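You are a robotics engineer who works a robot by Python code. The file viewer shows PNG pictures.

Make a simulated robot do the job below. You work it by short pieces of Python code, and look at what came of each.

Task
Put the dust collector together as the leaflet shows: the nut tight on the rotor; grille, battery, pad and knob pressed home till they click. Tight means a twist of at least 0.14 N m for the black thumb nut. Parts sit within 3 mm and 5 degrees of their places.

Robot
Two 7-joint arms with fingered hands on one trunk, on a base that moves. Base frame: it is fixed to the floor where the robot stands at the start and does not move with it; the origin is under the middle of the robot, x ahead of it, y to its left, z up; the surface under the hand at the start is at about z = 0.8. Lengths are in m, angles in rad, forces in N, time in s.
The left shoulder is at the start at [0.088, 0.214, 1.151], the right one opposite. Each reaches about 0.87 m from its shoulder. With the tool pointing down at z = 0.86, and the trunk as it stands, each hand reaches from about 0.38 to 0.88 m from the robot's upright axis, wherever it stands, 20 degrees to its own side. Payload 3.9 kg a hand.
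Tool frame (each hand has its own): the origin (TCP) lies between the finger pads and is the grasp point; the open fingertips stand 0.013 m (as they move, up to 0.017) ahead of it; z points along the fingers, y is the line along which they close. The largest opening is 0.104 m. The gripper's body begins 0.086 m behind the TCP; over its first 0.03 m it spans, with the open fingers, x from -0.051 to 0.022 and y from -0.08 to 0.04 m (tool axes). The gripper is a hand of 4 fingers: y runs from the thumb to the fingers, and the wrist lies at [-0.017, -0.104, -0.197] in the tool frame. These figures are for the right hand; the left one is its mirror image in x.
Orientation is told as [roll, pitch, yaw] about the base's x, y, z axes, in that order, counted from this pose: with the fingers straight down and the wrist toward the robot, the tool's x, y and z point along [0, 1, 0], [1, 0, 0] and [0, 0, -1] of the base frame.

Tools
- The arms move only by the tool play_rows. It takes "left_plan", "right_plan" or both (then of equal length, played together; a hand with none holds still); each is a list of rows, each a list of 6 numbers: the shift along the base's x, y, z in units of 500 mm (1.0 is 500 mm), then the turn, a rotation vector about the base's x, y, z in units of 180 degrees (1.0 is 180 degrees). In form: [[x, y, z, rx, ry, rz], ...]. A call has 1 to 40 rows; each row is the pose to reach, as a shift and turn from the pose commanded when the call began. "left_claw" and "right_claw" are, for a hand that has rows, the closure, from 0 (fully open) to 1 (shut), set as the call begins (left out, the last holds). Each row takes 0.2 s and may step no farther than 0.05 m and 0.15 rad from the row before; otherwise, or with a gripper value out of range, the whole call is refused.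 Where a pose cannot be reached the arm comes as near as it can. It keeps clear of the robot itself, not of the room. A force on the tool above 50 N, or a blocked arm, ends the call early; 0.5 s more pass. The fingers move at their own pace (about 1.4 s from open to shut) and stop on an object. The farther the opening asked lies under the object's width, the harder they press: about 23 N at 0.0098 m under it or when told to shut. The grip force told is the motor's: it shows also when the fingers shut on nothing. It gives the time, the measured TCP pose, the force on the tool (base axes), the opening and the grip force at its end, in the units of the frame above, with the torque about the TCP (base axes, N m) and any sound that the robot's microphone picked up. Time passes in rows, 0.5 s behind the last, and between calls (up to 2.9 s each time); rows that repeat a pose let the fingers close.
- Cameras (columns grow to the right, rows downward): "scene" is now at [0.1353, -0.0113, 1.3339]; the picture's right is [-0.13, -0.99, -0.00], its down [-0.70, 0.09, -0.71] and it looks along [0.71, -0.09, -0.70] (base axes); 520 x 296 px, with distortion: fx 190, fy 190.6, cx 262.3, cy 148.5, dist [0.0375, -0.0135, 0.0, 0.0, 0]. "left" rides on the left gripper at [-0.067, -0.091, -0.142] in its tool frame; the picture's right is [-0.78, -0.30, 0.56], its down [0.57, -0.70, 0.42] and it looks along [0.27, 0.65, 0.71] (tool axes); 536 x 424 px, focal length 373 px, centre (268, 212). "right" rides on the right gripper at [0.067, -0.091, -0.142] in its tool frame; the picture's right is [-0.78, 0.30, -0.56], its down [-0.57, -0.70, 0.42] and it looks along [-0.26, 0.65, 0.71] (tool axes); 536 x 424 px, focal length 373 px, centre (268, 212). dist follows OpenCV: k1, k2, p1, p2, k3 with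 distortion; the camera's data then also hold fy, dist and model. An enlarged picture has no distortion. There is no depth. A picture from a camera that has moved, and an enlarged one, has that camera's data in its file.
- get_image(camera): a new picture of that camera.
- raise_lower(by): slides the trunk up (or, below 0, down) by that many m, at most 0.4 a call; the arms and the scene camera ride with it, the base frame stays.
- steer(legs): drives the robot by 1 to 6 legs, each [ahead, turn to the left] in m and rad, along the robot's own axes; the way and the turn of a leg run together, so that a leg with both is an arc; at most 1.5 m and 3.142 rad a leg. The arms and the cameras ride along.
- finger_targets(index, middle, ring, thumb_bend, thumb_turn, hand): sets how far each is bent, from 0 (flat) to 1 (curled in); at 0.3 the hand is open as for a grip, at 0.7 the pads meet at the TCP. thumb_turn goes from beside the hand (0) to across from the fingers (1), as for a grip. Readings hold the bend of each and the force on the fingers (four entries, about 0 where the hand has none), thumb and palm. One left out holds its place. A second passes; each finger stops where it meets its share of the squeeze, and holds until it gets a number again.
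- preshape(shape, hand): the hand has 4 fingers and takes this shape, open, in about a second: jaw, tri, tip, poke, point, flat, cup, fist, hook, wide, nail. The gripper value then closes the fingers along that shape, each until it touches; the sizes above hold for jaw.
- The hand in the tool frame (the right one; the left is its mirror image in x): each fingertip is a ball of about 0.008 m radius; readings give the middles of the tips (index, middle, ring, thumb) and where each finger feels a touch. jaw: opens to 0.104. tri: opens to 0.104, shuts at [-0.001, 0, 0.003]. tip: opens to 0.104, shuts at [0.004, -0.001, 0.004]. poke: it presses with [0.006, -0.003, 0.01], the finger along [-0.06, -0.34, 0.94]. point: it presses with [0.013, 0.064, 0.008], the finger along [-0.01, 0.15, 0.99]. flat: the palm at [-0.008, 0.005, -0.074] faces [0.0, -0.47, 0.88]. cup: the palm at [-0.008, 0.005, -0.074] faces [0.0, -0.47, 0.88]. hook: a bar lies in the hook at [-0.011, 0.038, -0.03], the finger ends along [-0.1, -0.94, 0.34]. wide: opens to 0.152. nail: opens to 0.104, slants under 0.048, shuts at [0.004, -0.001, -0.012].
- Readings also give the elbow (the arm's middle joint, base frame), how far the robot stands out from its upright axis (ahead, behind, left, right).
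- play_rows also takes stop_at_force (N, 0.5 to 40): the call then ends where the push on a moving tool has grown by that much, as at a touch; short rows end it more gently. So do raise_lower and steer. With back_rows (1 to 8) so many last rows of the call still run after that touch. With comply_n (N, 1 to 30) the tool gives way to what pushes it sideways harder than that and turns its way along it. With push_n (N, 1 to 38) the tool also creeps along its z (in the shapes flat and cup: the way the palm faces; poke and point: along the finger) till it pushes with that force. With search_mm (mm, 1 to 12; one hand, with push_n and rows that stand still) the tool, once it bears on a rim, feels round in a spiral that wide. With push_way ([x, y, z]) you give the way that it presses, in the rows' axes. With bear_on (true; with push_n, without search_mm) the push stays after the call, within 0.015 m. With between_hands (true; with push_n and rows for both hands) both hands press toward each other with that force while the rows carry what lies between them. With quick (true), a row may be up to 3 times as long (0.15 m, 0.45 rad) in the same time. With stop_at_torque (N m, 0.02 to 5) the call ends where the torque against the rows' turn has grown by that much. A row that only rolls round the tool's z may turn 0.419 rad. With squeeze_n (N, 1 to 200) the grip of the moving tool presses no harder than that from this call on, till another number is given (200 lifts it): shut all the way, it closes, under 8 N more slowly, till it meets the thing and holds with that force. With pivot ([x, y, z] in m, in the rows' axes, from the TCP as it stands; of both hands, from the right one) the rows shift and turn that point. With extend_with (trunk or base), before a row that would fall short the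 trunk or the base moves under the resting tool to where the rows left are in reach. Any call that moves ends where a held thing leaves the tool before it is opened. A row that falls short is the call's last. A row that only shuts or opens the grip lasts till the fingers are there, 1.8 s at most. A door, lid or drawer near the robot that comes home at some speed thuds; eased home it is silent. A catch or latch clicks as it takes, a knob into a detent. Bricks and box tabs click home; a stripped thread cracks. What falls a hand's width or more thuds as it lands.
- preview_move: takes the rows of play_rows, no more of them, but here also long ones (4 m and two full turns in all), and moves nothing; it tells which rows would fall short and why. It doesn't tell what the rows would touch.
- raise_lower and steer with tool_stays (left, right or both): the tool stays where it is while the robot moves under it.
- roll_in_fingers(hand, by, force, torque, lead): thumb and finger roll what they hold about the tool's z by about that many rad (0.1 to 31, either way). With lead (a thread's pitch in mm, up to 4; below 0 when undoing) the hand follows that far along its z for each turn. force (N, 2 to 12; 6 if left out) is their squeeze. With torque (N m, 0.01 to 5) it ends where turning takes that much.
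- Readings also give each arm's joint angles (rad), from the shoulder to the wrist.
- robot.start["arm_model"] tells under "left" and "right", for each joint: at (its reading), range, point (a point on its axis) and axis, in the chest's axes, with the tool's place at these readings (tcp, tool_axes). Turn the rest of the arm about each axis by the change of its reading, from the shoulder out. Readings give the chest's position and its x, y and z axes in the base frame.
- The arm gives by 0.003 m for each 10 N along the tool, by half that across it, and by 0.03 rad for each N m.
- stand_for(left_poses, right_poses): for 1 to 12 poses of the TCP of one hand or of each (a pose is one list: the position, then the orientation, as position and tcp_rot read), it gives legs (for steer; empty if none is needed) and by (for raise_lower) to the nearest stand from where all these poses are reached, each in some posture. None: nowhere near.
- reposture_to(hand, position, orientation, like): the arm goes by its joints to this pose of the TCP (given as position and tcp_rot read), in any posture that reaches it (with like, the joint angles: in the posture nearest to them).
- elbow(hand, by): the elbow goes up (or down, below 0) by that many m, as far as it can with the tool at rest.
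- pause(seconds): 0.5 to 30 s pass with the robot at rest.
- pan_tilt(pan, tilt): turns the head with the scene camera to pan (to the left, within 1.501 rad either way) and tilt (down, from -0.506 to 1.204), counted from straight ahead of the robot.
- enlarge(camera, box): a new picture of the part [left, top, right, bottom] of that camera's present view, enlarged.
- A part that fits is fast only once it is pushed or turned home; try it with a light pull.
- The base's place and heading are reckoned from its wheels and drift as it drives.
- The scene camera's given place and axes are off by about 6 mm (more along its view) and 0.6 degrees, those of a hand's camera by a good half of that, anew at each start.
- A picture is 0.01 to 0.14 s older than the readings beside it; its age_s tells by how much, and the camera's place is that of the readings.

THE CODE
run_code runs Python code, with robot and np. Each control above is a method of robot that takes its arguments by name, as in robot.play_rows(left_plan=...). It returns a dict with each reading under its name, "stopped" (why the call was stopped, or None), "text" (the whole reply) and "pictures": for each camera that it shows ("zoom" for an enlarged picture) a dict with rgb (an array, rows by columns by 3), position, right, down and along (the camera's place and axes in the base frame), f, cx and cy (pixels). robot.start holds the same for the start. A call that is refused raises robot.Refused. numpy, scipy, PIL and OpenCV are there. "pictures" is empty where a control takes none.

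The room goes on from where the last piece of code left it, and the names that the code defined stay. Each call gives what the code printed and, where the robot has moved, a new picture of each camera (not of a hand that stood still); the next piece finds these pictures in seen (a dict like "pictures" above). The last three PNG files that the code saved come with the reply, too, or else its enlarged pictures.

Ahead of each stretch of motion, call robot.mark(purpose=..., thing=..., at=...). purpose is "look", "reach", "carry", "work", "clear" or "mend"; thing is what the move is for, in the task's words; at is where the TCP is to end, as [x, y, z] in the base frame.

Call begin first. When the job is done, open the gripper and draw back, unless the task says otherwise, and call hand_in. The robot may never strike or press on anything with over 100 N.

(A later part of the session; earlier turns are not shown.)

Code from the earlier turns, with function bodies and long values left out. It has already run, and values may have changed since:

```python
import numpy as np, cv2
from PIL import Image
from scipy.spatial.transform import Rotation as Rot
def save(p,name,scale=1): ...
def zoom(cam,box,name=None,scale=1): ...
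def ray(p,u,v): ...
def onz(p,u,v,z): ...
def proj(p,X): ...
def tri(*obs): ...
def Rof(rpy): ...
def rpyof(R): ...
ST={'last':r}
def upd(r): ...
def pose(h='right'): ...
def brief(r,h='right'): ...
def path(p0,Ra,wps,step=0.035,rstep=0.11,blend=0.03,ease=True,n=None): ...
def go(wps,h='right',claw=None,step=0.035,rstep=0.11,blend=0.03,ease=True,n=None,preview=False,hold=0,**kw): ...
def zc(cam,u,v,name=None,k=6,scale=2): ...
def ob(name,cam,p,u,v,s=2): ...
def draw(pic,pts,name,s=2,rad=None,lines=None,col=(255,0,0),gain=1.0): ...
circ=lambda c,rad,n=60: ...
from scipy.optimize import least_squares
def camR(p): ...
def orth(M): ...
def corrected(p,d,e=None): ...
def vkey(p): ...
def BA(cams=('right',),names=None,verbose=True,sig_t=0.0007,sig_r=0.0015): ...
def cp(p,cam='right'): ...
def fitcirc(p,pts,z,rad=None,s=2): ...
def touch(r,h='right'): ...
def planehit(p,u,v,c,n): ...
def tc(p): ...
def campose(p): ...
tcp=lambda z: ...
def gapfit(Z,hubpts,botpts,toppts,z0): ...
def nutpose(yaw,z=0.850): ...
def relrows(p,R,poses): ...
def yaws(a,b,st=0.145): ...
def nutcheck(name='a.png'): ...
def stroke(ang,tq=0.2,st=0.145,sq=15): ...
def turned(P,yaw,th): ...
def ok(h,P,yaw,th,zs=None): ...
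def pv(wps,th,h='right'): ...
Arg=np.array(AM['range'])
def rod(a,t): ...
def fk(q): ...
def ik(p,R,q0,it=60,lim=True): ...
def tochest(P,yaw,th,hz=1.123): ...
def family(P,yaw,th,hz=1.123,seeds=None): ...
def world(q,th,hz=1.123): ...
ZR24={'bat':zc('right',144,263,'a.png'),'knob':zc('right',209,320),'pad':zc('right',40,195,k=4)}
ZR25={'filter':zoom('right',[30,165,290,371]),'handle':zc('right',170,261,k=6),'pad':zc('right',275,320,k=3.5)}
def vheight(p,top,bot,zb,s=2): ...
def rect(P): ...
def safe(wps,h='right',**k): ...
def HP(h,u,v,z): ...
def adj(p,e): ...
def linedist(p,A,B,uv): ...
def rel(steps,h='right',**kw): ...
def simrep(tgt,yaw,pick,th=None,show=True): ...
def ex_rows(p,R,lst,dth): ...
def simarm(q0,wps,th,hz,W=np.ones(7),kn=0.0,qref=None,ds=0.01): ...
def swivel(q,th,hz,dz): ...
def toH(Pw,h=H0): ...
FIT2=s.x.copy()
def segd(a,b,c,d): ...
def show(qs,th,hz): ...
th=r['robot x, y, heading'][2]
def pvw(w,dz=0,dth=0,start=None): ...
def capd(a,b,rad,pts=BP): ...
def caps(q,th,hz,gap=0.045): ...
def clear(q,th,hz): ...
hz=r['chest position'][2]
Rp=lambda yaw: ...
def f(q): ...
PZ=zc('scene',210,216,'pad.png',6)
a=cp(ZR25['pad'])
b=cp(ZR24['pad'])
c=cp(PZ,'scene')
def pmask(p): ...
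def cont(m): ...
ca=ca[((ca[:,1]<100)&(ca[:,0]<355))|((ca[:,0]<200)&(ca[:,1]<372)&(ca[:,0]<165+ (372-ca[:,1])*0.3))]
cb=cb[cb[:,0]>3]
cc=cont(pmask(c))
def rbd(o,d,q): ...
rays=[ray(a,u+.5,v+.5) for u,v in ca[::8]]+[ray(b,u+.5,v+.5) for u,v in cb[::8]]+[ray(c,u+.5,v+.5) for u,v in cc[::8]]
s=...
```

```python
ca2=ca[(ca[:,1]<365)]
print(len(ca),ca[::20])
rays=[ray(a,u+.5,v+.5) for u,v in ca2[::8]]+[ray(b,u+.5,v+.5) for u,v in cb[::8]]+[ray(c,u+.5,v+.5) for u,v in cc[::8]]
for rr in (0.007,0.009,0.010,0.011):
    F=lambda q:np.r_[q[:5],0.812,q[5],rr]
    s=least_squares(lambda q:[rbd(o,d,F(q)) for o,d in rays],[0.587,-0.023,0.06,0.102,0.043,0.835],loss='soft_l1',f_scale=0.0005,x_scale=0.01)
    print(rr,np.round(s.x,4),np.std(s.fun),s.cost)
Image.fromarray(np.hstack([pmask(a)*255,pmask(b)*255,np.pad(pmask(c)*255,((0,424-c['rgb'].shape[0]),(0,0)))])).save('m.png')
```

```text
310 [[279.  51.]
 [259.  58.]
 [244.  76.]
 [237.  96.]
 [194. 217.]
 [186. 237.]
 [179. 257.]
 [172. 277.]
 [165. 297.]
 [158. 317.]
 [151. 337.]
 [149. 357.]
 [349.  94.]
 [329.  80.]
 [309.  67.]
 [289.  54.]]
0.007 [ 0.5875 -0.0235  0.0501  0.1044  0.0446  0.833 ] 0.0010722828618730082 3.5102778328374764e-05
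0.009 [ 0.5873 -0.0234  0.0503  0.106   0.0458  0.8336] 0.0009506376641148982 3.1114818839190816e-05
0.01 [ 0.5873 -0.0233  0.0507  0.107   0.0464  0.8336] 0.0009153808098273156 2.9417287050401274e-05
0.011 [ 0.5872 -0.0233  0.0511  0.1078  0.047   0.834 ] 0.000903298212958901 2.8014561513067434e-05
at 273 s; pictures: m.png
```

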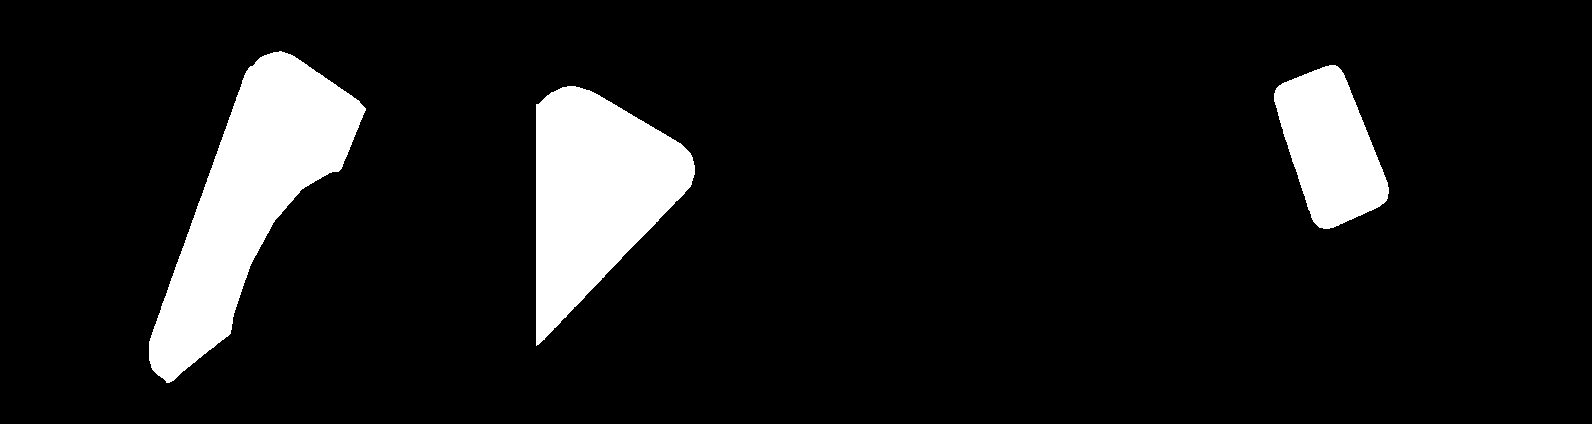

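```python
def Rl(yaw,lean): return Rof([0,0,yaw])@Rot.from_rotvec([0,lean,0]).as_matrix()
print(Rl(-1.516,0.25)[:,2],Rl(-1.516,0.25)[:,0])
PADC=np.array([0.5872,-0.0233,0.8228]);py=0.055
q0=np.array(ST['last']['right_joint angles']);hz=1.2225
pegc=HP(FIT2,-0.1025,-0.0005,0.8895+0.0228);print(pegc)
for lean in (0.15,0.22,0.3):
    Rg=Rl(py-np.pi/2,lean);G=PADC-Rg@np.array([-0.001,-0.001,0.0035])
    Rp=Rl(0.072,lean);Pp=pegc-Rp@np.array([-0.001,-0.001,0.0035])
    w=[((0.36,-0.38,1.03),[0,0,1.3]),((0.42,-0.22,1.05),[0,0,0.2]),((0.52,-0.04,1.02),rpyof(Rl(-1.1,lean))),(G+[-0.015,0,0.08],rpyof(Rg)),(G,rpyof(Rg)),(G+[-0.015,0,0.08],rpyof(Rg)),((0.50,-0.04,1.0),rpyof(Rl(-1.3,lean))),((0.40,-0.25,1.03),rpyof(Rl(-0.6,lean))),(Pp+[0,0,0.06],rpyof(Rp)),(Pp,rpyof(Rp))]
    qs=simarm(q0,w,th,hz);print('lean',lean)
    for q in qs:
        x,Q,P=world(q,th,hz);cl=clear(q,th,hz);print('  ',np.round(x,2),np.round(q,2),'elb',np.round(P[3],2),'marg',round(np.minimum(q-Arg[:,0],Arg[:,1]-q).min(),2),round(cl[0],3),cl[1],round(cl[2],3),cl[3])
    print(pvw(w[:2]))
```

```text
[ 0.24703262  0.01355004 -0.96891242] [0.96745814 0.05306628 0.24740396]
[ 0.36315384 -0.50558946  0.9123    ]
lean 0.15
   [ 0.36 -0.38  1.03] [-0.89  0.83  1.14  2.27  2.   -1.67 -1.02] elb [ 0.01 -0.45  1.13] marg 0.24 0.169 ring 0.293 ring
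   [ 0.42 -0.22  1.05] [-0.93  1.06  0.81  2.83  0.98 -1.26  0.75] elb [ 0.05 -0.47  1.17] marg -0.32 0.133 mid 0.221 mid
   [ 0.52 -0.04  1.02] [-0.84  2.79  0.87  2.23  1.63 -1.36  2.88] elb [ 0.33 -0.24  1.42] marg -0.23 0.085 mid 0.131 idx
   [ 0.57 -0.02  0.91] [-1.21  3.14  0.88  1.69  1.8  -1.34  3.07] elb [ 0.38 -0.15  1.33] marg -0.58 0.037 ring 0.043 cam
   [ 0.59 -0.02  0.83] [-1.41  3.28  0.84  1.47  1.74 -1.24  3.07] elb [ 0.39 -0.12  1.27] marg -0.72 0.058 ring 0.028 cam
   [ 0.57 -0.02  0.91] [-1.21  3.14  0.88  1.69  1.8  -1.34  3.07] elb [ 0.38 -0.15  1.33] marg -0.58 0.037 ring 0.043 cam
   [ 0.5  -0.04  1.  ] [-0.89  2.87  0.91  2.19  1.75 -1.4   3.06] elb [ 0.34 -0.21  1.41] marg -0.3 0.07 mid 0.137 cam
   [ 0.4  -0.25  1.03] [-1.01  1.04  0.56  2.91  0.49 -1.52  1.62] elb [ 0.04 -0.47  1.17] marg -0.4 0.134 idx 0.25 idx
   [ 0.36 -0.51  0.98] [-1.22  0.71  1.06  2.18  1.67 -1.01 -0.26] elb [-0.06 -0.42  1.18] marg -0.07 0.193 idx 0.299 mid
   [ 0.36 -0.51  0.92] [-1.17  0.7   0.89  2.12  1.58 -0.91 -0.31] elb [-0.06 -0.42  1.16] marg -0.02 0.169 idx 0.299 idx
right hand would fall short: row 2 (row 2: joint 1, 4 at its end (1 is at the shoulder); short by 0.111 m and 0.698 rad; another posture of the arm reaches the last pose;
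lean 0.22
   [ 0.36 -0.38  1.03] [-0.89  0.83  1.14  2.27  2.   -1.67 -1.02] elb [ 0.01 -0.45  1.13] marg 0.24 0.169 ring 0.293 ring
   [ 0.42 -0.22  1.05] [-0.93  1.06  0.81  2.83  0.98 -1.26  0.75] elb [ 0.05 -0.47  1.17] marg -0.32 0.133 mid 0.221 mid
   [ 0.52 -0.04  1.02] [-0.82  2.77  0.85  2.28  1.56 -1.34  2.96] elb [ 0.33 -0.24  1.42] marg -0.21 0.084 mid 0.133 idx
   [ 0.57 -0.02  0.91] [-1.2   3.14  0.87  1.74  1.73 -1.32  3.17] elb [ 0.38 -0.15  1.34] marg -0.57 0.037 mid 0.054 cam
   [ 0.59 -0.02  0.83] [-1.4   3.28  0.82  1.52  1.67 -1.22  3.17] elb [ 0.39 -0.12  1.28] marg -0.71 0.056 ring 0.039 cam
   [ 0.57 -0.02  0.91] [-1.2   3.14  0.87  1.74  1.73 -1.32  3.17] elb [ 0.38 -0.15  1.34] marg -0.57 0.037 mid 0.054 cam
   [ 0.5  -0.04  1.  ] [-0.88  2.86  0.9   2.24  1.69 -1.39  3.15] elb [ 0.34 -0.22  1.41] marg -0.29 0.069 mid 0.147 cam
   [ 0.4  -0.25  1.03] [-1.07  0.97  0.56  2.92  0.45 -1.42  1.6 ] elb [ 0.01 -0.46  1.17] marg -0.41 0.136 idx 0.252 idx
   [ 0.36 -0.51  0.98] [-1.21  0.73  1.07  2.12  1.76 -1.04 -0.28] elb [-0.06 -0.42  1.18] marg -0.06 0.195 idx 0.299 mid
   [ 0.36 -0.51  0.92] [-1.16  0.72  0.91  2.06  1.69 -0.94 -0.35] elb [-0.05 -0.42  1.16] marg -0.01 0.172 idx 0.299 idx
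right hand would fall short: row 2 (row 2: joint 1, 4 at its end (1 is at the shoulder); short by 0.111 m and 0.698 rad; another posture of the arm reaches the last pose;
lean 0.3
   [ 0.36 -0.38  1.03] [-0.89  0.83  1.14  2.27  2.   -1.67 -1.02] elb [ 0.01 -0.45  1.13] marg 0.24 0.169 ring 0.293 ring
   [ 0.42 -0.22  1.05] [-0.93  1.06  0.81  2.83  0.98 -1.26  0.75] elb [ 0.05 -0.47  1.17] marg -0.32 0.133 mid 0.221 mid
   [ 0.52 -0.04  1.02] [-0.81  2.76  0.82  2.33  1.46 -1.32  3.06] elb [ 0.33 -0.25  1.42] marg -0.19 0.082 mid 0.136 idx
   [ 0.57 -0.02  0.91] [-1.19  3.13  0.86  1.8   1.65 -1.31  3.28] elb [ 0.38 -0.15  1.34] marg -0.57 0.034 mid 0.067 cam
   [ 0.59 -0.02  0.83] [-1.39  3.27  0.8   1.58  1.59 -1.21  3.29] elb [ 0.39 -0.12  1.28] marg -0.71 0.054 ring 0.052 cam
   [ 0.57 -0.02  0.91] [-1.19  3.13  0.86  1.8   1.65 -1.31  3.28] elb [ 0.38 -0.15  1.34] marg -0.57 0.034 mid 0.067 cam
   [ 0.5  -0.04  1.  ] [-0.87  2.85  0.88  2.29  1.6  -1.38  3.25] elb [ 0.34 -0.22  1.41] marg -0.29 0.069 mid 0.159 cam
   [ 0.4  -0.25  1.03] [-1.14  0.89  0.57  2.93  0.42 -1.29  1.58] elb [-0.02 -0.45  1.17] marg -0.41 0.137 idx 0.254 idx
   [ 0.36 -0.51  0.98] [-1.22  0.77  1.07  2.05  1.87 -1.05 -0.32] elb [-0.05 -0.43  1.19] marg -0.06 0.198 idx 0.299 mid
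   [ 0.36 -0.51  0.92] [-1.16  0.76  0.91  2.    1.81 -0.97 -0.39] elb [-0.04 -0.43  1.17] marg -0.0 0.175 idx 0.299 idx
right hand would fall short: row 2 (row 2: joint 1, 4 at its end (1 is at the shoulder); short by 0.111 m and 0.698 rad; another posture of the arm reaches the last pose;
at 273 s; pictures: scene
```

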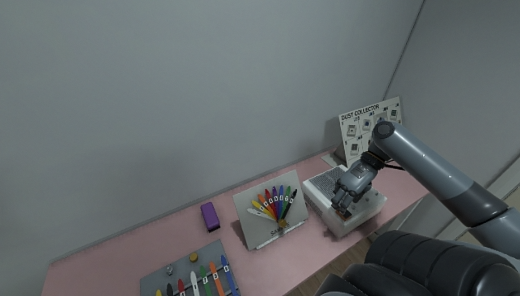

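```python
gc=np.array([0.0,0.0,0.0025])
Rg=Rof([0,0,py]);G=PADC+[0,0,0.001]-Rg@gc
Rp=Rof([0,0,0.072+np.pi/2]);Pp=pegc+[0,0,0.001]-Rp@gc
w=[((0.37,-0.39,1.0),[0,0,1.55]),((0.46,-0.25,1.02),[0,0,1.15]),((0.55,-0.08,1.02),[0,0,0.5]),((0.575,-0.02,0.96),[0,0,0.15]),(G+[0,0,0.06],[0,0,py]),(G,[0,0,py]),(G+[-0.005,0.005,0.1],[0,0,py]),((0.565,-0.02,1.02),[0,0,0.35]),((0.46,-0.25,1.035),[0,0,1.15]),((0.375,-0.45,1.0),[0,0,1.55]),(Pp+[0,0,0.03],rpyof(Rp)),(Pp,rpyof(Rp))]
def rep(q0,w):
    qs=simarm(q0,w,th,hz)
    for q in qs:
        x,Q,P=world(q,th,hz);cl=clear(q,th,hz);print('  ',np.round(x,2),np.round(q,2),'elb',np.round(P[3],2),'marg',round(np.minimum(q-Arg[:,0],Arg[:,1]-q).min(),2),round(cl[0],3),cl[1],round(cl[2],3),cl[3])
    return qs
qs=rep(q0,w)
print({k:round(capd(*v),3) for k,v in caps(qs[5],th,hz,0.12).items()})
print(pvw(w[:6]));print(pvw(w))
```

```text
[ 0.37 -0.39  1.  ] [-0.82  0.91  1.01  2.15  1.99 -1.75 -1.26] elb [ 0.04 -0.46  1.13] marg 0.26 0.148 ring 0.286 wrist
   [ 0.46 -0.25  1.02] [-0.67  1.13  0.77  2.37  1.76 -1.29 -0.54] elb [ 0.11 -0.47  1.15] marg 0.14 0.095 ring 0.183 ring
   [ 0.55 -0.08  1.02] [ 0.32  1.54 -0.43  2.42  0.97 -1.05  0.91] elb [ 0.28 -0.44  1.22] marg 0.1 0.077 thumb 0.082 mid
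   [ 0.57 -0.02  0.96] [ 0.55  1.1  -0.8   2.23  0.53 -1.42  1.28] elb [ 0.34 -0.37  1.12] marg 0.28 0.065 thumb 0.053 mid
   [ 0.59 -0.02  0.89] [ 0.5   1.01 -0.91  2.07  0.36 -1.34  1.38] elb [ 0.33 -0.36  1.09] marg 0.44 0.037 palm 0.041 idx
   [ 0.59 -0.02  0.83] [ 0.45  0.94 -0.98  1.95  0.24 -1.23  1.41] elb [ 0.32 -0.35  1.07] marg 0.57 0.02 flange 0.041 idx
   [ 0.58 -0.02  0.93] [ 0.54  1.03 -0.86  2.15  0.43 -1.43  1.37] elb [ 0.34 -0.36  1.1 ] marg 0.36 0.054 palm 0.046 idx
   [ 0.56 -0.02  1.02] [ 0.59  1.22 -0.66  2.32  0.77 -1.37  1.08] elb [ 0.34 -0.39  1.15] marg 0.19 0.098 thumb 0.062 mid
   [ 0.46 -0.25  1.04] [-0.66  1.14  0.81  2.37  1.79 -1.32 -0.52] elb [ 0.11 -0.47  1.15] marg 0.14 0.109 ring 0.183 ring
   [ 0.37 -0.45  1.  ] [-0.79  0.96  1.03  1.94  1.97 -1.84 -1.39] elb [ 0.06 -0.46  1.13] marg 0.16 0.16 ring 0.287 ring
   [ 0.36 -0.51  0.95] [-0.75  0.98  0.91  1.72  1.88 -1.88 -1.69] elb [ 0.07 -0.46  1.13] marg 0.12 0.173 ring 0.286 wrist
   [ 0.36 -0.51  0.92] [-0.73  0.96  0.84  1.7   1.83 -1.84 -1.73] elb [ 0.07 -0.46  1.12] marg 0.17 0.16 ring 0.282 wrist
{'fore': np.float64(0.064), 'elb': np.float64(0.116), 'wrist': np.float64(0.048), 'flange': np.float64(0.02), 'palm': np.float64(0.031), 'thumb': np.float64(0.069), 'cam': np.float64(0.122), 'idx': np.float64(0.132), 'mid': np.float64(0.118), 'ring': np.float64(0.102)}
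every row is in reach
every row is in reach
at 273 s; pictures: scene
```

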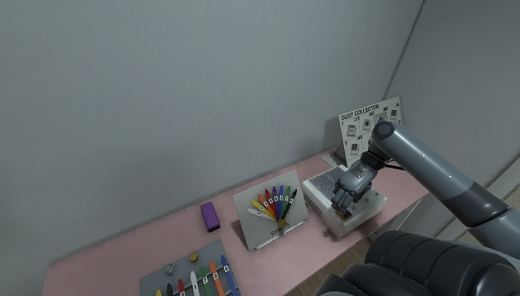

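```python
robot.mark(purpose='reach',thing='pad',at=G.tolist())
wr=[((0.37,-0.39,1.0),[0,0,1.55]),((0.46,-0.25,1.02),[0,0,1.15]),((0.55,-0.08,1.02),[0,0,0.5]),((0.575,-0.02,0.96),[0,0,0.15]),(G+[-0.003,0,0.05],[0,0,py])]
r=safe(wr,claw=0.0)
q=np.array(r['right_joint angles']);hz=r['chest position'][2];print(clear(q,th,hz))
rep(q,[(G,[0,0,py])])
p=robot.get_image(camera='right')['pictures']['right'];PR=p
def box(c,L,W,yaw,z):
    R=Rot.from_rotvec([0,0,yaw]).as_matrix();return [np.r_[c[:2],z]+R@[a*L/2,b*W/2,0] for a,b in((1,1),(1,-1),(-1,-1),(-1,1),(1,1))]
draw(cp(p),[],'r.png',2,lines=[box(PADC,0.102,0.0425,py,0.8),box(PADC,0.102,0.0425,py,0.812)],gain=1.4)
zoom('scene',[170,150,300,250],'z.png',2)
```

```text
t 278.2 stopped: None
  position [0.5833, -0.0244, 0.8753]; tcp_rot [-0.001, 0.0, 0.055]; ft_force [0.6, 0.3, 0.3]; moment [0.0, -0.01, 0.01]; finger_gap 0.0942; gripper_force 0.1; finger forces [0.0, 0.0, 0.0, 0.0, 0.0, 0.0]; joint angles [0.478, 0.995, -0.915, 2.066, 0.328, -1.332, 1.381]; elbow [0.3274, -0.3583, 1.0797]
  | right joints allow a turn about the tool's z of: [1.571, -4.189]
  | chest position: [0.0003, 0.0012, 1.2225]
(np.float64(0.03191300586150848), 'palm', np.float64(0.04537949399020337), 'idx')
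   [ 0.59 -0.02  0.83] [ 0.45  0.94 -0.97  1.94  0.24 -1.23  1.41] elb [ 0.32 -0.35  1.06] marg 0.57 0.02 flange 0.041 idx
at 279 s; pictures: scene, right, r.png, z.png
```

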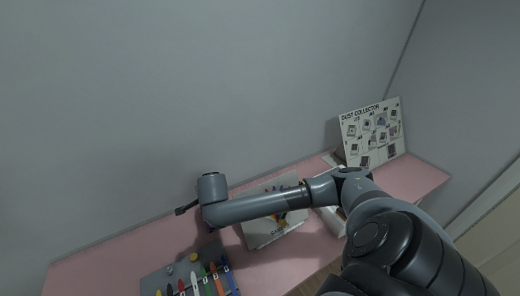

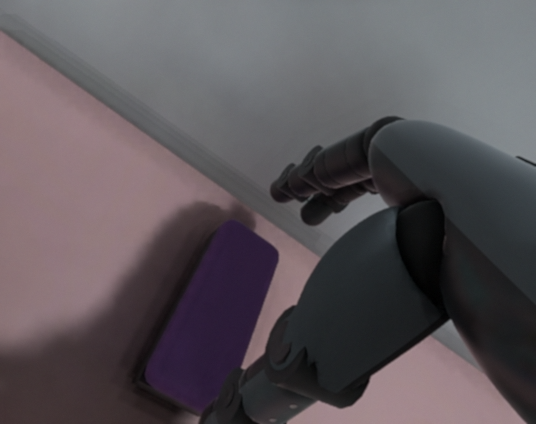

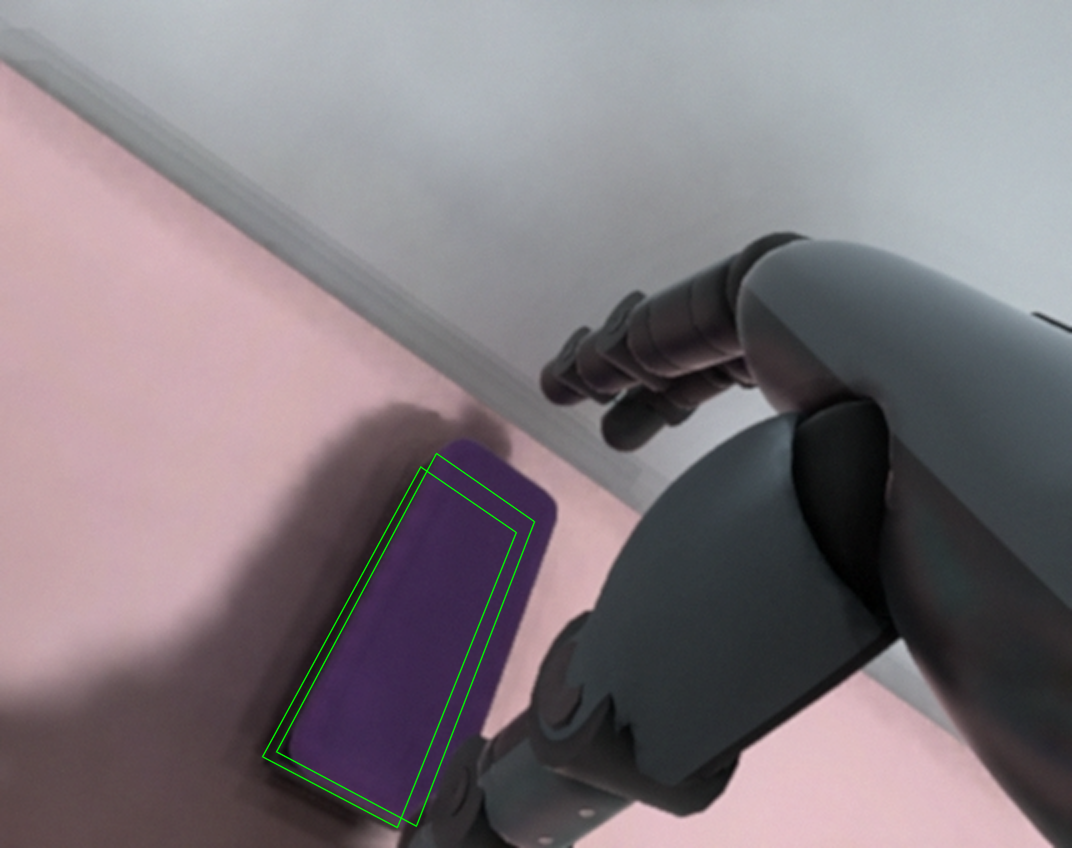

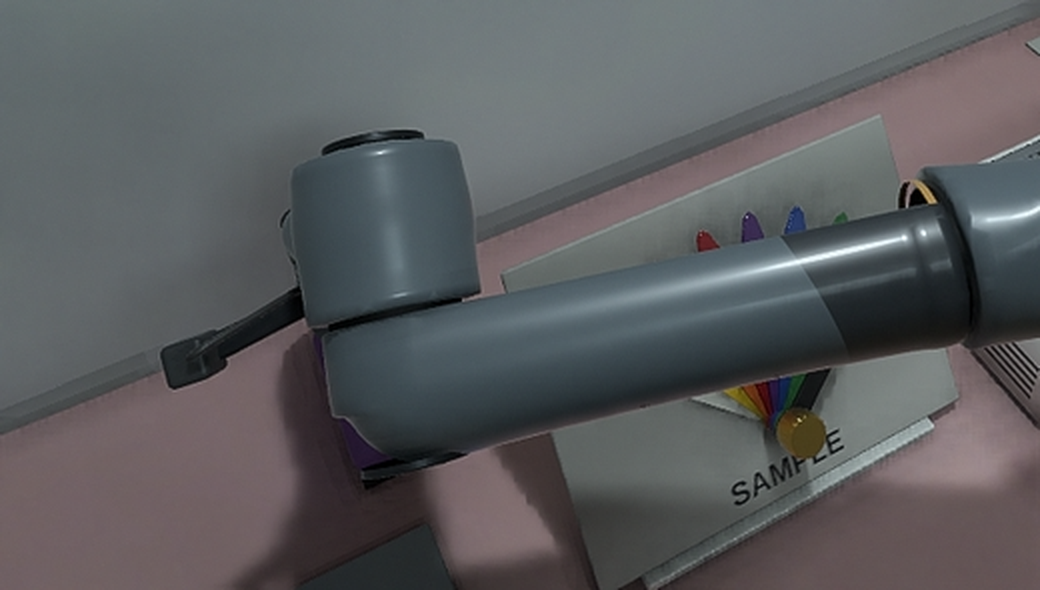

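```python
PZ2=zoom('right',[60,205,337,424]);d=cp(PZ2)
draw(d,[],'r.png',2,lines=[box(PADC,0.102,0.0425,py,0.8)],gain=2.6)
im=PZ2['rgb'].astype(float);g=cv2.GaussianBlur(im,(0,0),0.8)
m=((g[...,2]-g[...,1])/(g[...,2]+g[...,1]+1)>0.17)&(g[...,2]>g[...,0])&(g[...,2]>25)
Image.fromarray((m*255).astype(np.uint8)).save('m.png')
print(campose(PZ2)[0],pose()[0],robot.pause.__doc__)
```

```text
[ 0.58290209 -0.02374489  0.87658986] [ 0.5833 -0.0244  0.8753] None
at 281 s; pictures: r.png, m.png
```

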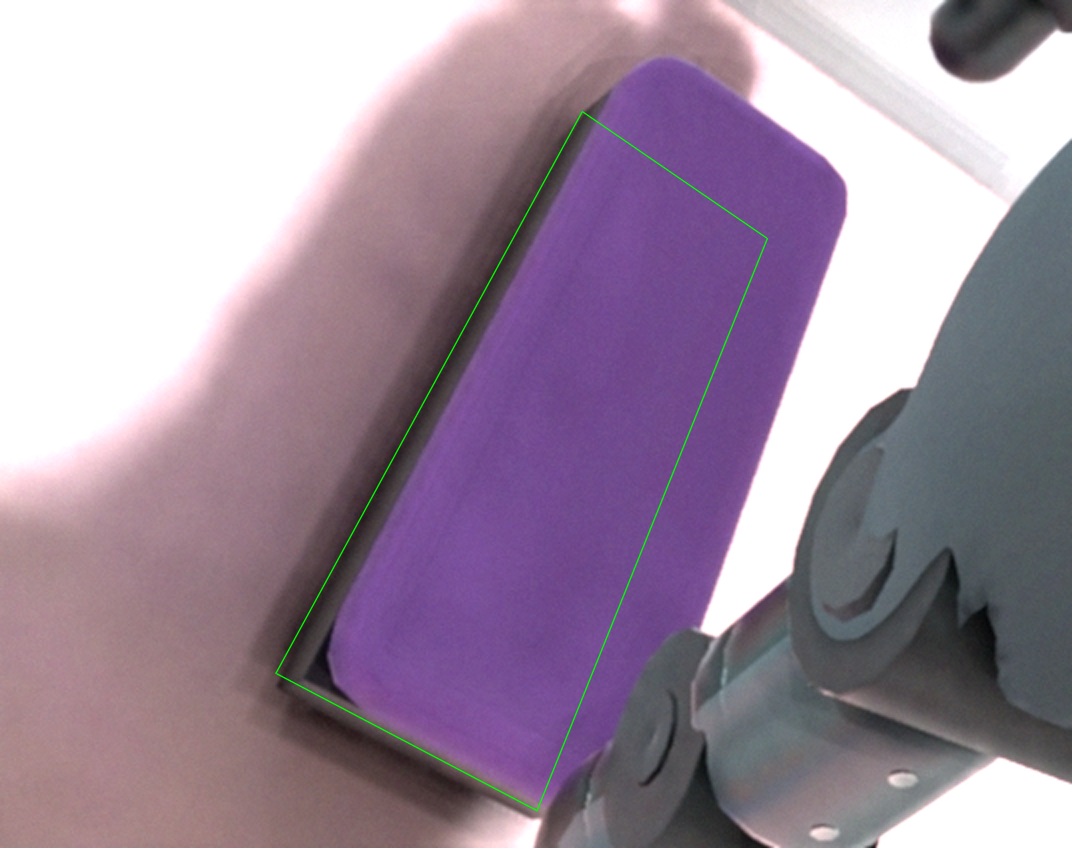

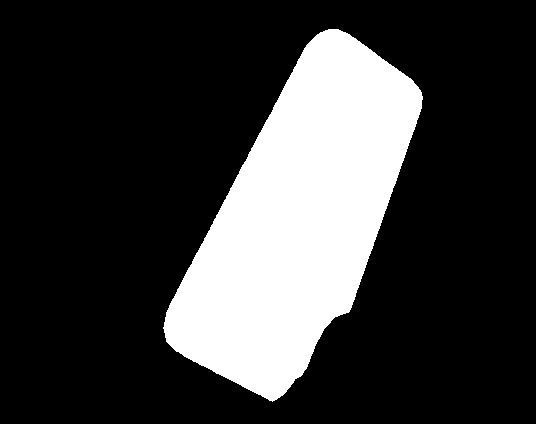

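```python
A_,B_=onz(d,278/2,685/2,0.8),onz(d,581/2,112/2,0.8);print(A_,B_,np.linalg.norm(A_-B_),np.arctan2(*(B_-A_)[1::-1]),onz(d,536/2,817/2,0.8))
cd=cont(m.astype(np.uint8));cd=cd[~((cd[:,0]>268)&(cd[:,1]>305))]
rays=[ray(d,u+.5,v+.5) for u,v in cd[::8]]
for rr in (0.008,0.010):
    F=lambda q:np.r_[q[:5],0.812,0.8335,rr]
    s=least_squares(lambda q:[rbd(o,d_,F(q)) for o,d_ in rays],[0.587,-0.023,0.06,0.102,0.043],loss='soft_l1',f_scale=0.0005,x_scale=0.01)
    print(rr,np.round(s.x,4),np.std(s.fun),s.cost)
r=upd(robot.finger_targets(index=0.2,middle=0.2,thumb_bend=0.2,hand='right'));brief(r);touch(r);print(r['right_bend'])
```

```text
[ 0.53403635 -0.00604667  0.8       ] [0.63668662 0.00074871 0.8       ] 0.10287495399730333 0.0661028868983897 [ 0.53667744 -0.04767759  0.8       ]
0.008 [ 0.5863 -0.0233  0.0619  0.1057  0.0441] 0.00013840053904413453 8.19334336588015e-07
0.01 [ 0.5867 -0.0235  0.0603  0.1074  0.0453] 0.00018853565149362376 1.4214429017077724e-06
t 284.1 stopped: None
  position [0.5834, -0.0243, 0.8752]; tcp_rot [-0.001, 0.0, 0.057]; ft_force [-1.2, -0.7, 0.4]; moment [0.03, -0.02, 0.01]; finger_gap 0.126; gripper_force 0.1; finger forces [0.0, 0.1, 0.0, 0.0, 0.0, 0.0]; joint angles [0.478, 0.995, -0.915, 2.066, 0.328, -1.332, 1.381]; elbow [0.3274, -0.3583, 1.0797]
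  | chest position: [0.0001, 0.0011, 1.2225]
['right_mean force: [0.11, 0.23, -0.03]', 'right_fingertips: [[0.0148, 0.0716, -0.0047], [-0.011, 0.0756, -0.0001], [-0.0297, -0.0074, -0.054], [0.0004, -0.0676, -0.002]]']
[0.21, 0.2, 0.95, 0.26, 0.97]
at 284 s; pictures: scene, right
```

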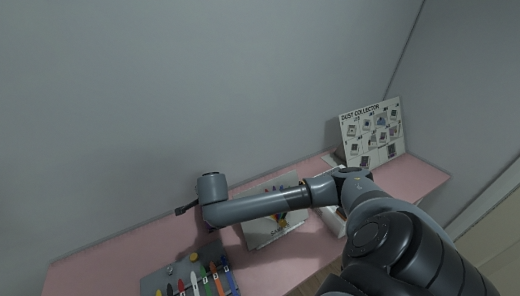

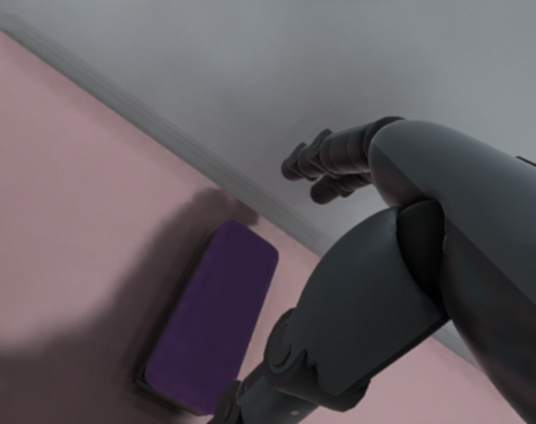

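```python
PADC=np.array([0.5863,-0.0233,0.8228]);py=0.063
G=np.array([0.5863,-0.0236,0.8248])
robot.mark(purpose='reach',thing='pad',at=G.tolist())
r=safe([(G+[0,0,0.025],[0,0,py]),(G,[0,0,py])],step=0.015,stop_at_force=5);touch(r)
print(campose(robot.get_image(camera='right')['pictures']['right'])[0])
PZ3=zoom('right',[0,0,536,424]);draw(cp(PZ3),[],'r.png',2,lines=[box(PADC,0.1028,0.042,py,0.8)],gain=2.0)
```

```text
t 286.7 stopped: None
  position [0.5856, -0.0238, 0.8251]; tcp_rot [-0.001, 0.0, 0.057]; ft_force [-0.6, -0.3, 0.1]; moment [-0.02, 0.02, 0.01]; finger_gap 0.1265; gripper_force 0.1; finger forces [0.0, 0.0, 0.0, 0.0, 0.0, 0.0]; joint angles [0.438, 0.932, -0.967, 1.944, 0.234, -1.234, 1.398]; elbow [0.3186, -0.351, 1.0589]
  | right joints allow a turn about the tool's z of: [1.745, -4.189]
  | chest position: [0.0001, 0.0011, 1.2225]
['right_fingertips: [[0.0138, 0.0725, -0.004], [-0.011, 0.0756, -0.0001], [-0.0297, -0.0074, -0.054], [0.0004, -0.0676, -0.002]]']
[ 0.58677391 -0.02362163  0.82515001]
at 287 s; pictures: scene, right, r.png
```

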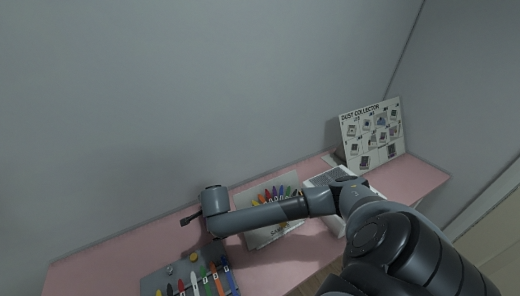

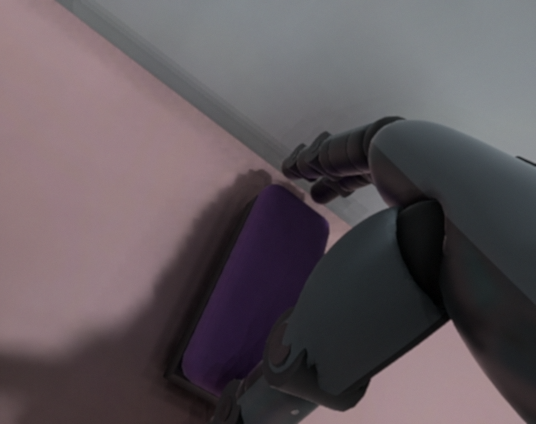

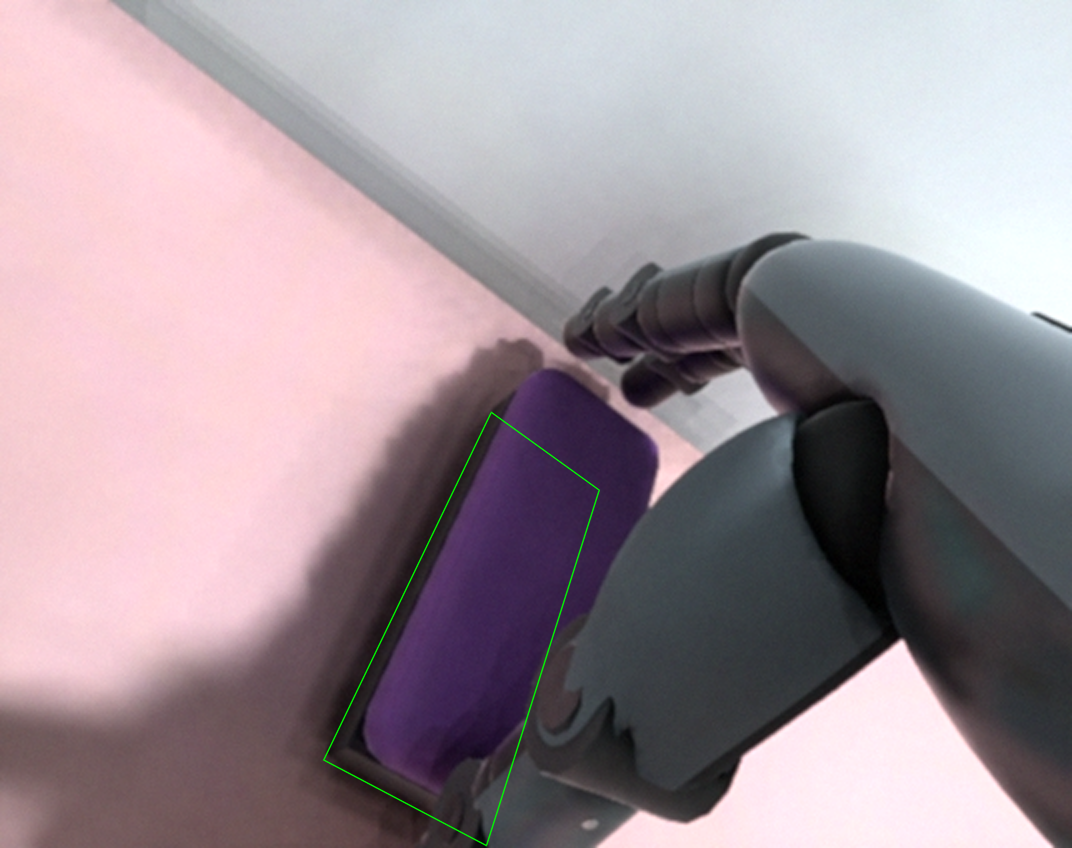

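```python
r=upd(robot.finger_targets(index=0.6,middle=0.6,thumb_bend=0.6,hand='right'));brief(r);touch(r);print(r['right_bend'])
PZ4=zoom('right',[0,0,536,424]);draw(cp(PZ4),[],'r.png',2,lines=[box(PADC,0.1028,0.042,py,0.8)],gain=2.0)
```

```text
t 287.9 stopped: None
  position [0.5869, -0.0228, 0.8265]; tcp_rot [-0.002, -0.008, 0.056]; ft_force [1.3, 0.4, 1.9]; moment [0.03, -0.19, -0.02]; finger_gap 0.1097; gripper_force 11.4; finger forces [7.3, 5.4, 0.0, 0.1, 11.6, 0.1]; joint angles [0.438, 0.932, -0.967, 1.946, 0.227, -1.234, 1.401]; elbow [0.3186, -0.351, 1.0589]
  | chest position: [0.0, 0.0012, 1.2225]
['right_mean force: [0.58, -0.07, 1.63]', 'right_fingertips: [[0.0126, 0.0586, 0.0019], [-0.0102, 0.0569, 0.0067], [-0.0297, -0.0074, -0.054], [0.0008, -0.0651, -0.0008]]', 'right_touch: [[0.0115, 0.0518, -0.0073], [-0.0107, 0.0515, 0.0058], -, [0.0008, -0.056, -0.0112]]']
[0.31, 0.32, 0.95, 0.37, 0.97]
at 288 s; pictures: scene, right, r.png
```

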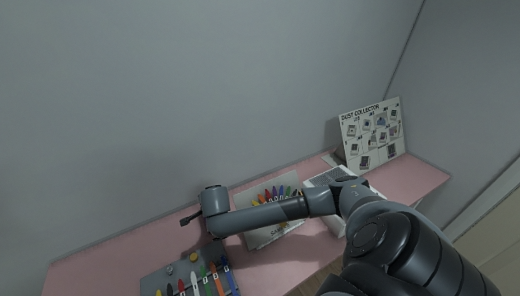

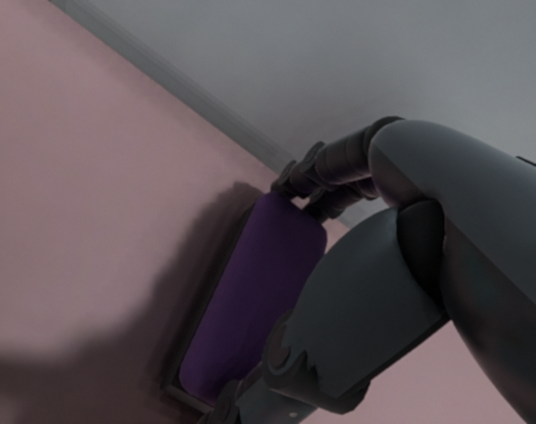

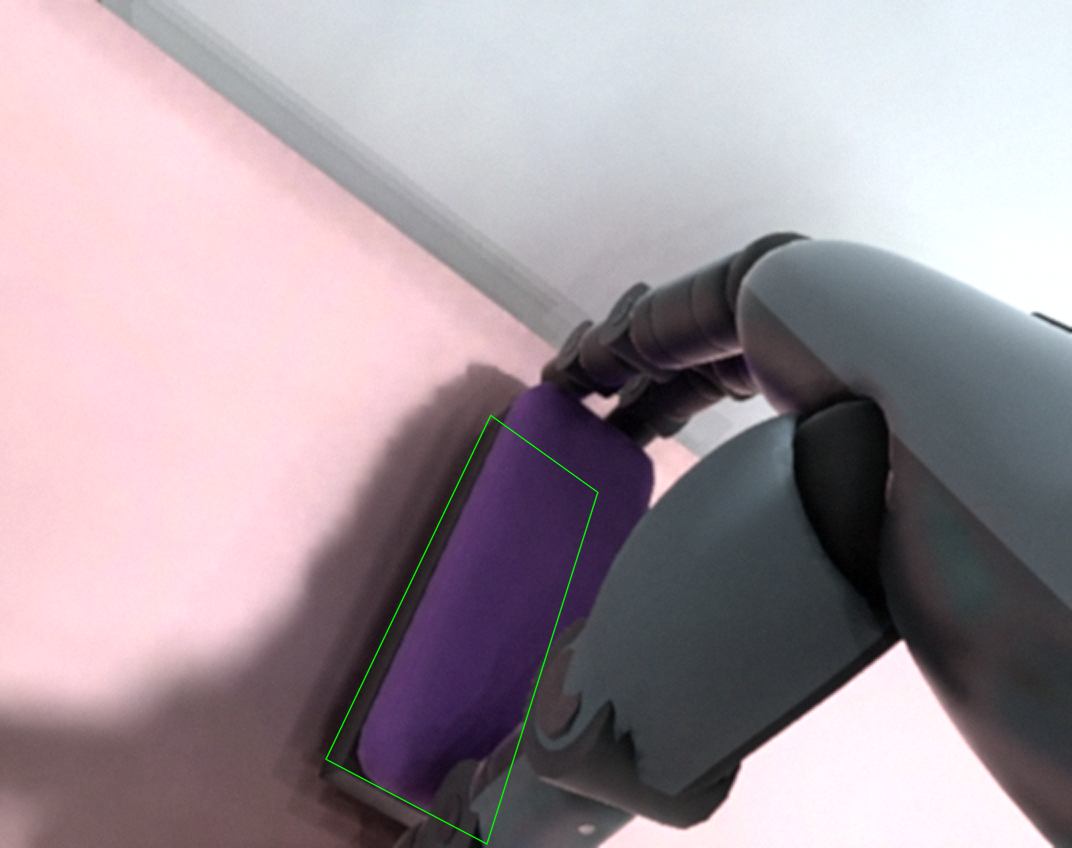

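```python
robot.mark(purpose='carry',thing='pad',at=[0.363,-0.506,0.93])
r=rel([[0,0,0.004],[0,0,0.011],[0,0,0.021],[-0.001,0.001,0.033],[-0.002,0.002,0.042]])
PZ5=zoom('right',[110,150,390,424]);save(PZ5,'r0.png',2)
t5=tc(PZ5)
def tbox(q,L=0.1028,W=0.042,h=0.0):
    R=Rot.from_rotvec(q[3:6]).as_matrix();return [np.array(q[:3])+R@[a*W/2,b*L/2,-h] for a,b in((1,1),(1,-1),(-1,-1),(-1,1),(1,1))]
draw(t5,[],'r.png',2,lines=[tbox([0,-0.003,0.0255,0,0,0])],gain=2.0)
```

```text
t 289.4 stopped: None
  position [0.584, -0.0212, 0.8676]; tcp_rot [-0.002, -0.002, 0.056]; ft_force [0.2, 0.6, -0.8]; moment [-0.01, -0.02, 0.02]; finger_gap 0.1096; gripper_force 11.6; finger forces [6.7, 5.4, 0.1, 0.0, 12.1, 0.0]; joint angles [0.476, 0.979, -0.927, 2.044, 0.311, -1.319, 1.384]; elbow [0.3277, -0.3556, 1.0775]
  | right joints allow a turn about the tool's z of: [1.571, -4.189]
  | chest position: [-0.0, -0.0001, 1.2206]
['right_fingertips: [[0.0126, 0.0586, 0.0019], [-0.0102, 0.0569, 0.0067], [-0.0297, -0.0074, -0.054], [0.0008, -0.0651, -0.0008]]', 'right_touch: [[0.0118, 0.0525, -0.0075], [-0.0106, 0.0509, 0.0053], -, [0.0006, -0.0557, -0.0104]]']
at 289 s; pictures: scene, right, r0.png, r.png
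```

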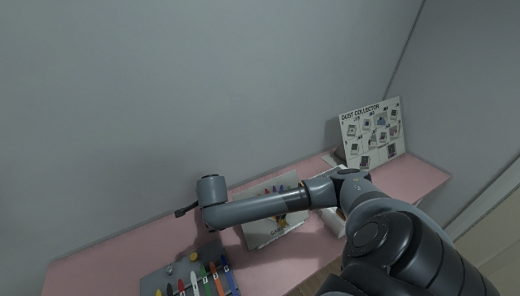

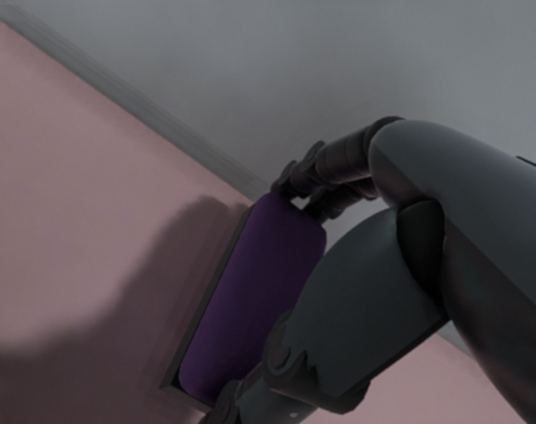

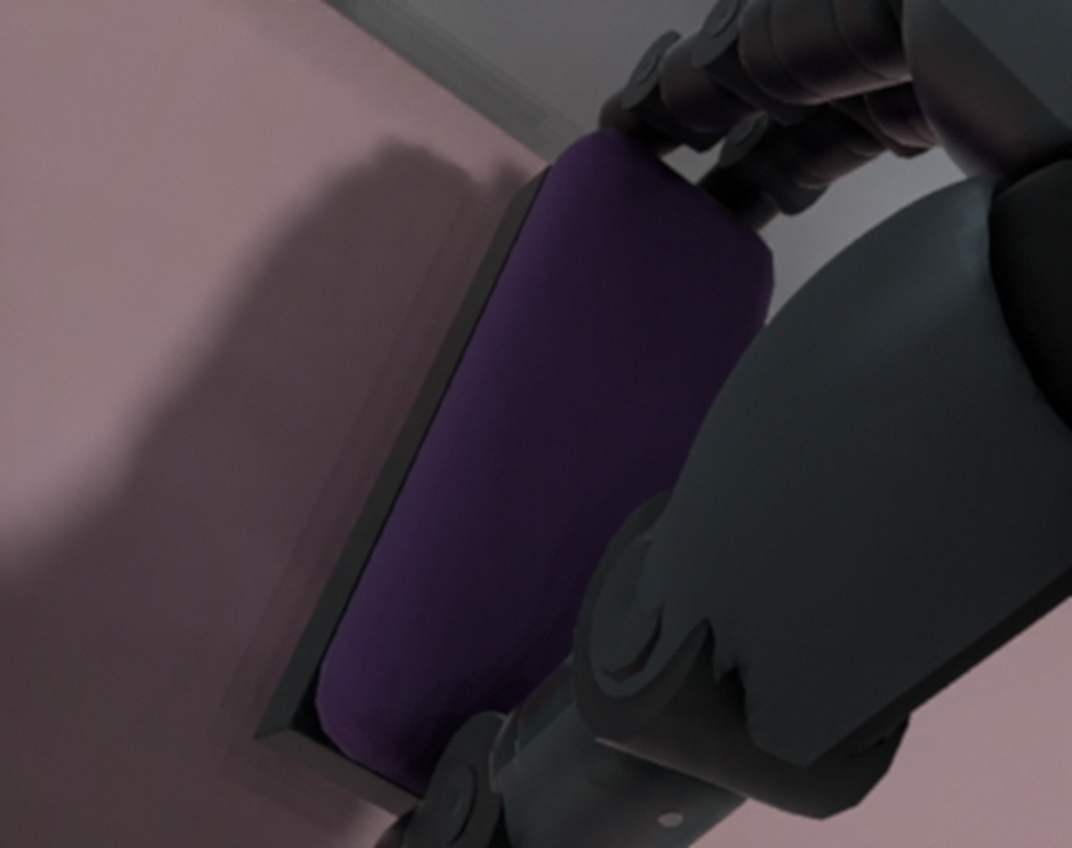

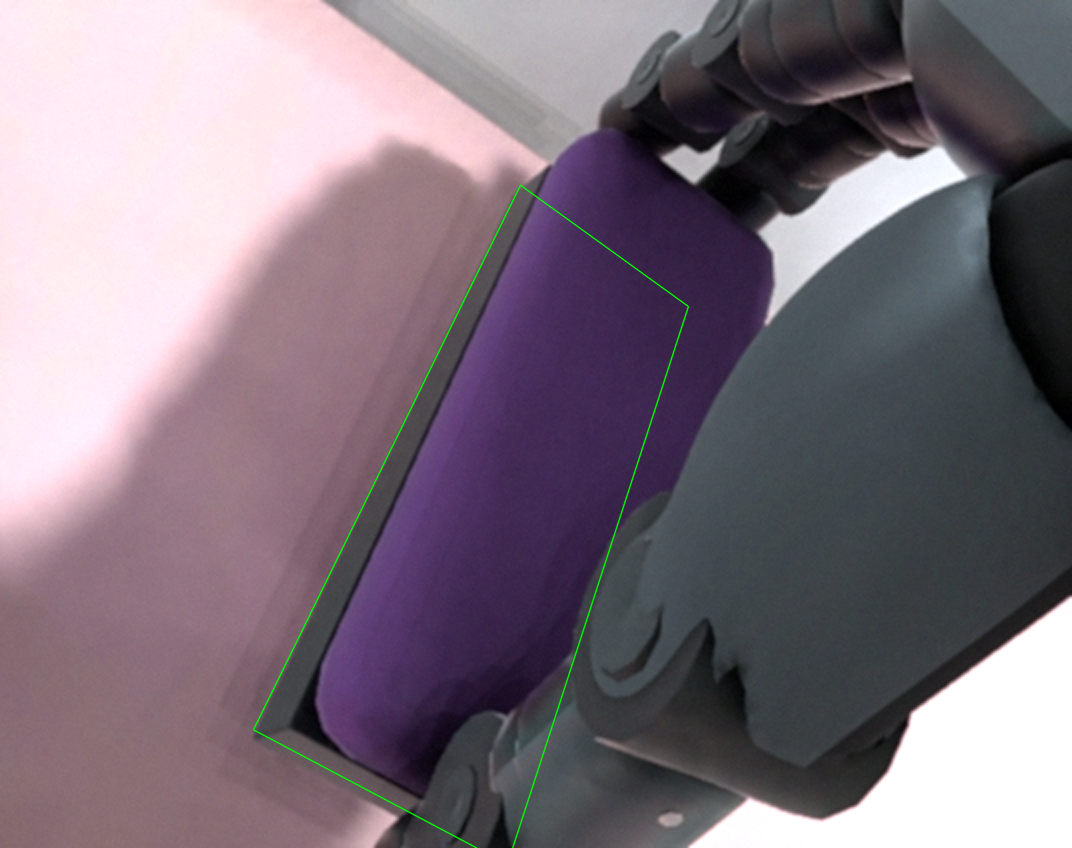

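```python
Rp=Rof([0,0,0.072+np.pi/2])
pb=np.array([0,-0.0033,0.0258])   # pad bottom centre in tool frame
PB=HP(FIT2,-0.1025,-0.0005,0.8895)
Pp=PB-Rp@pb;print(Pp)
robot.mark(purpose='carry',thing='pad',at=Pp.tolist())
wc=[((0.578,-0.018,0.95),[0,0,0.1]),((0.565,-0.02,1.025),[0,0,0.35]),((0.46,-0.25,1.035),[0,0,1.15]),((0.375,-0.45,1.0),[0,0,1.55]),(Pp+[0,0,0.022],Rp)]
r=safe(wc,step=0.03,rstep=0.1);touch(r)
S1=zoom('scene',[315,185,375,230],'z.png',2)
PZ6=zoom('right',[110,150,390,424]);save(PZ6,'r0.png',2)
```

```text
[ 0.36291645 -0.50229801  0.9153    ]
t 295.1 stopped: None
  position [0.3635, -0.5019, 0.9378]; tcp_rot [0.006, -0.005, 1.645]; ft_force [0.2, -0.4, -0.8]; moment [-0.01, -0.01, 0.0]; finger_gap 0.1092; gripper_force 11.6; finger forces [6.1, 5.3, 0.1, 0.0, 11.4, 0.0]; joint angles [-0.82, 1.03, 0.874, 1.716, 1.932, -1.803, -1.712]; elbow [0.0639, -0.4656, 1.1487]
  | right joints allow a turn about the tool's z of: [3.316, -1.571]
  | chest position: [0.0004, -0.0002, 1.2223]
['right_fingertips: [[0.0126, 0.0586, 0.0019], [-0.0102, 0.0569, 0.0067], [-0.0297, -0.0074, -0.054], [0.0008, -0.0651, -0.0008]]', 'right_touch: [[0.0119, 0.0523, -0.0062], [-0.0111, 0.0508, 0.006], -, [0.0013, -0.0563, -0.0109]]']
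at 295 s; pictures: scene, right, z.png, r0.png
```

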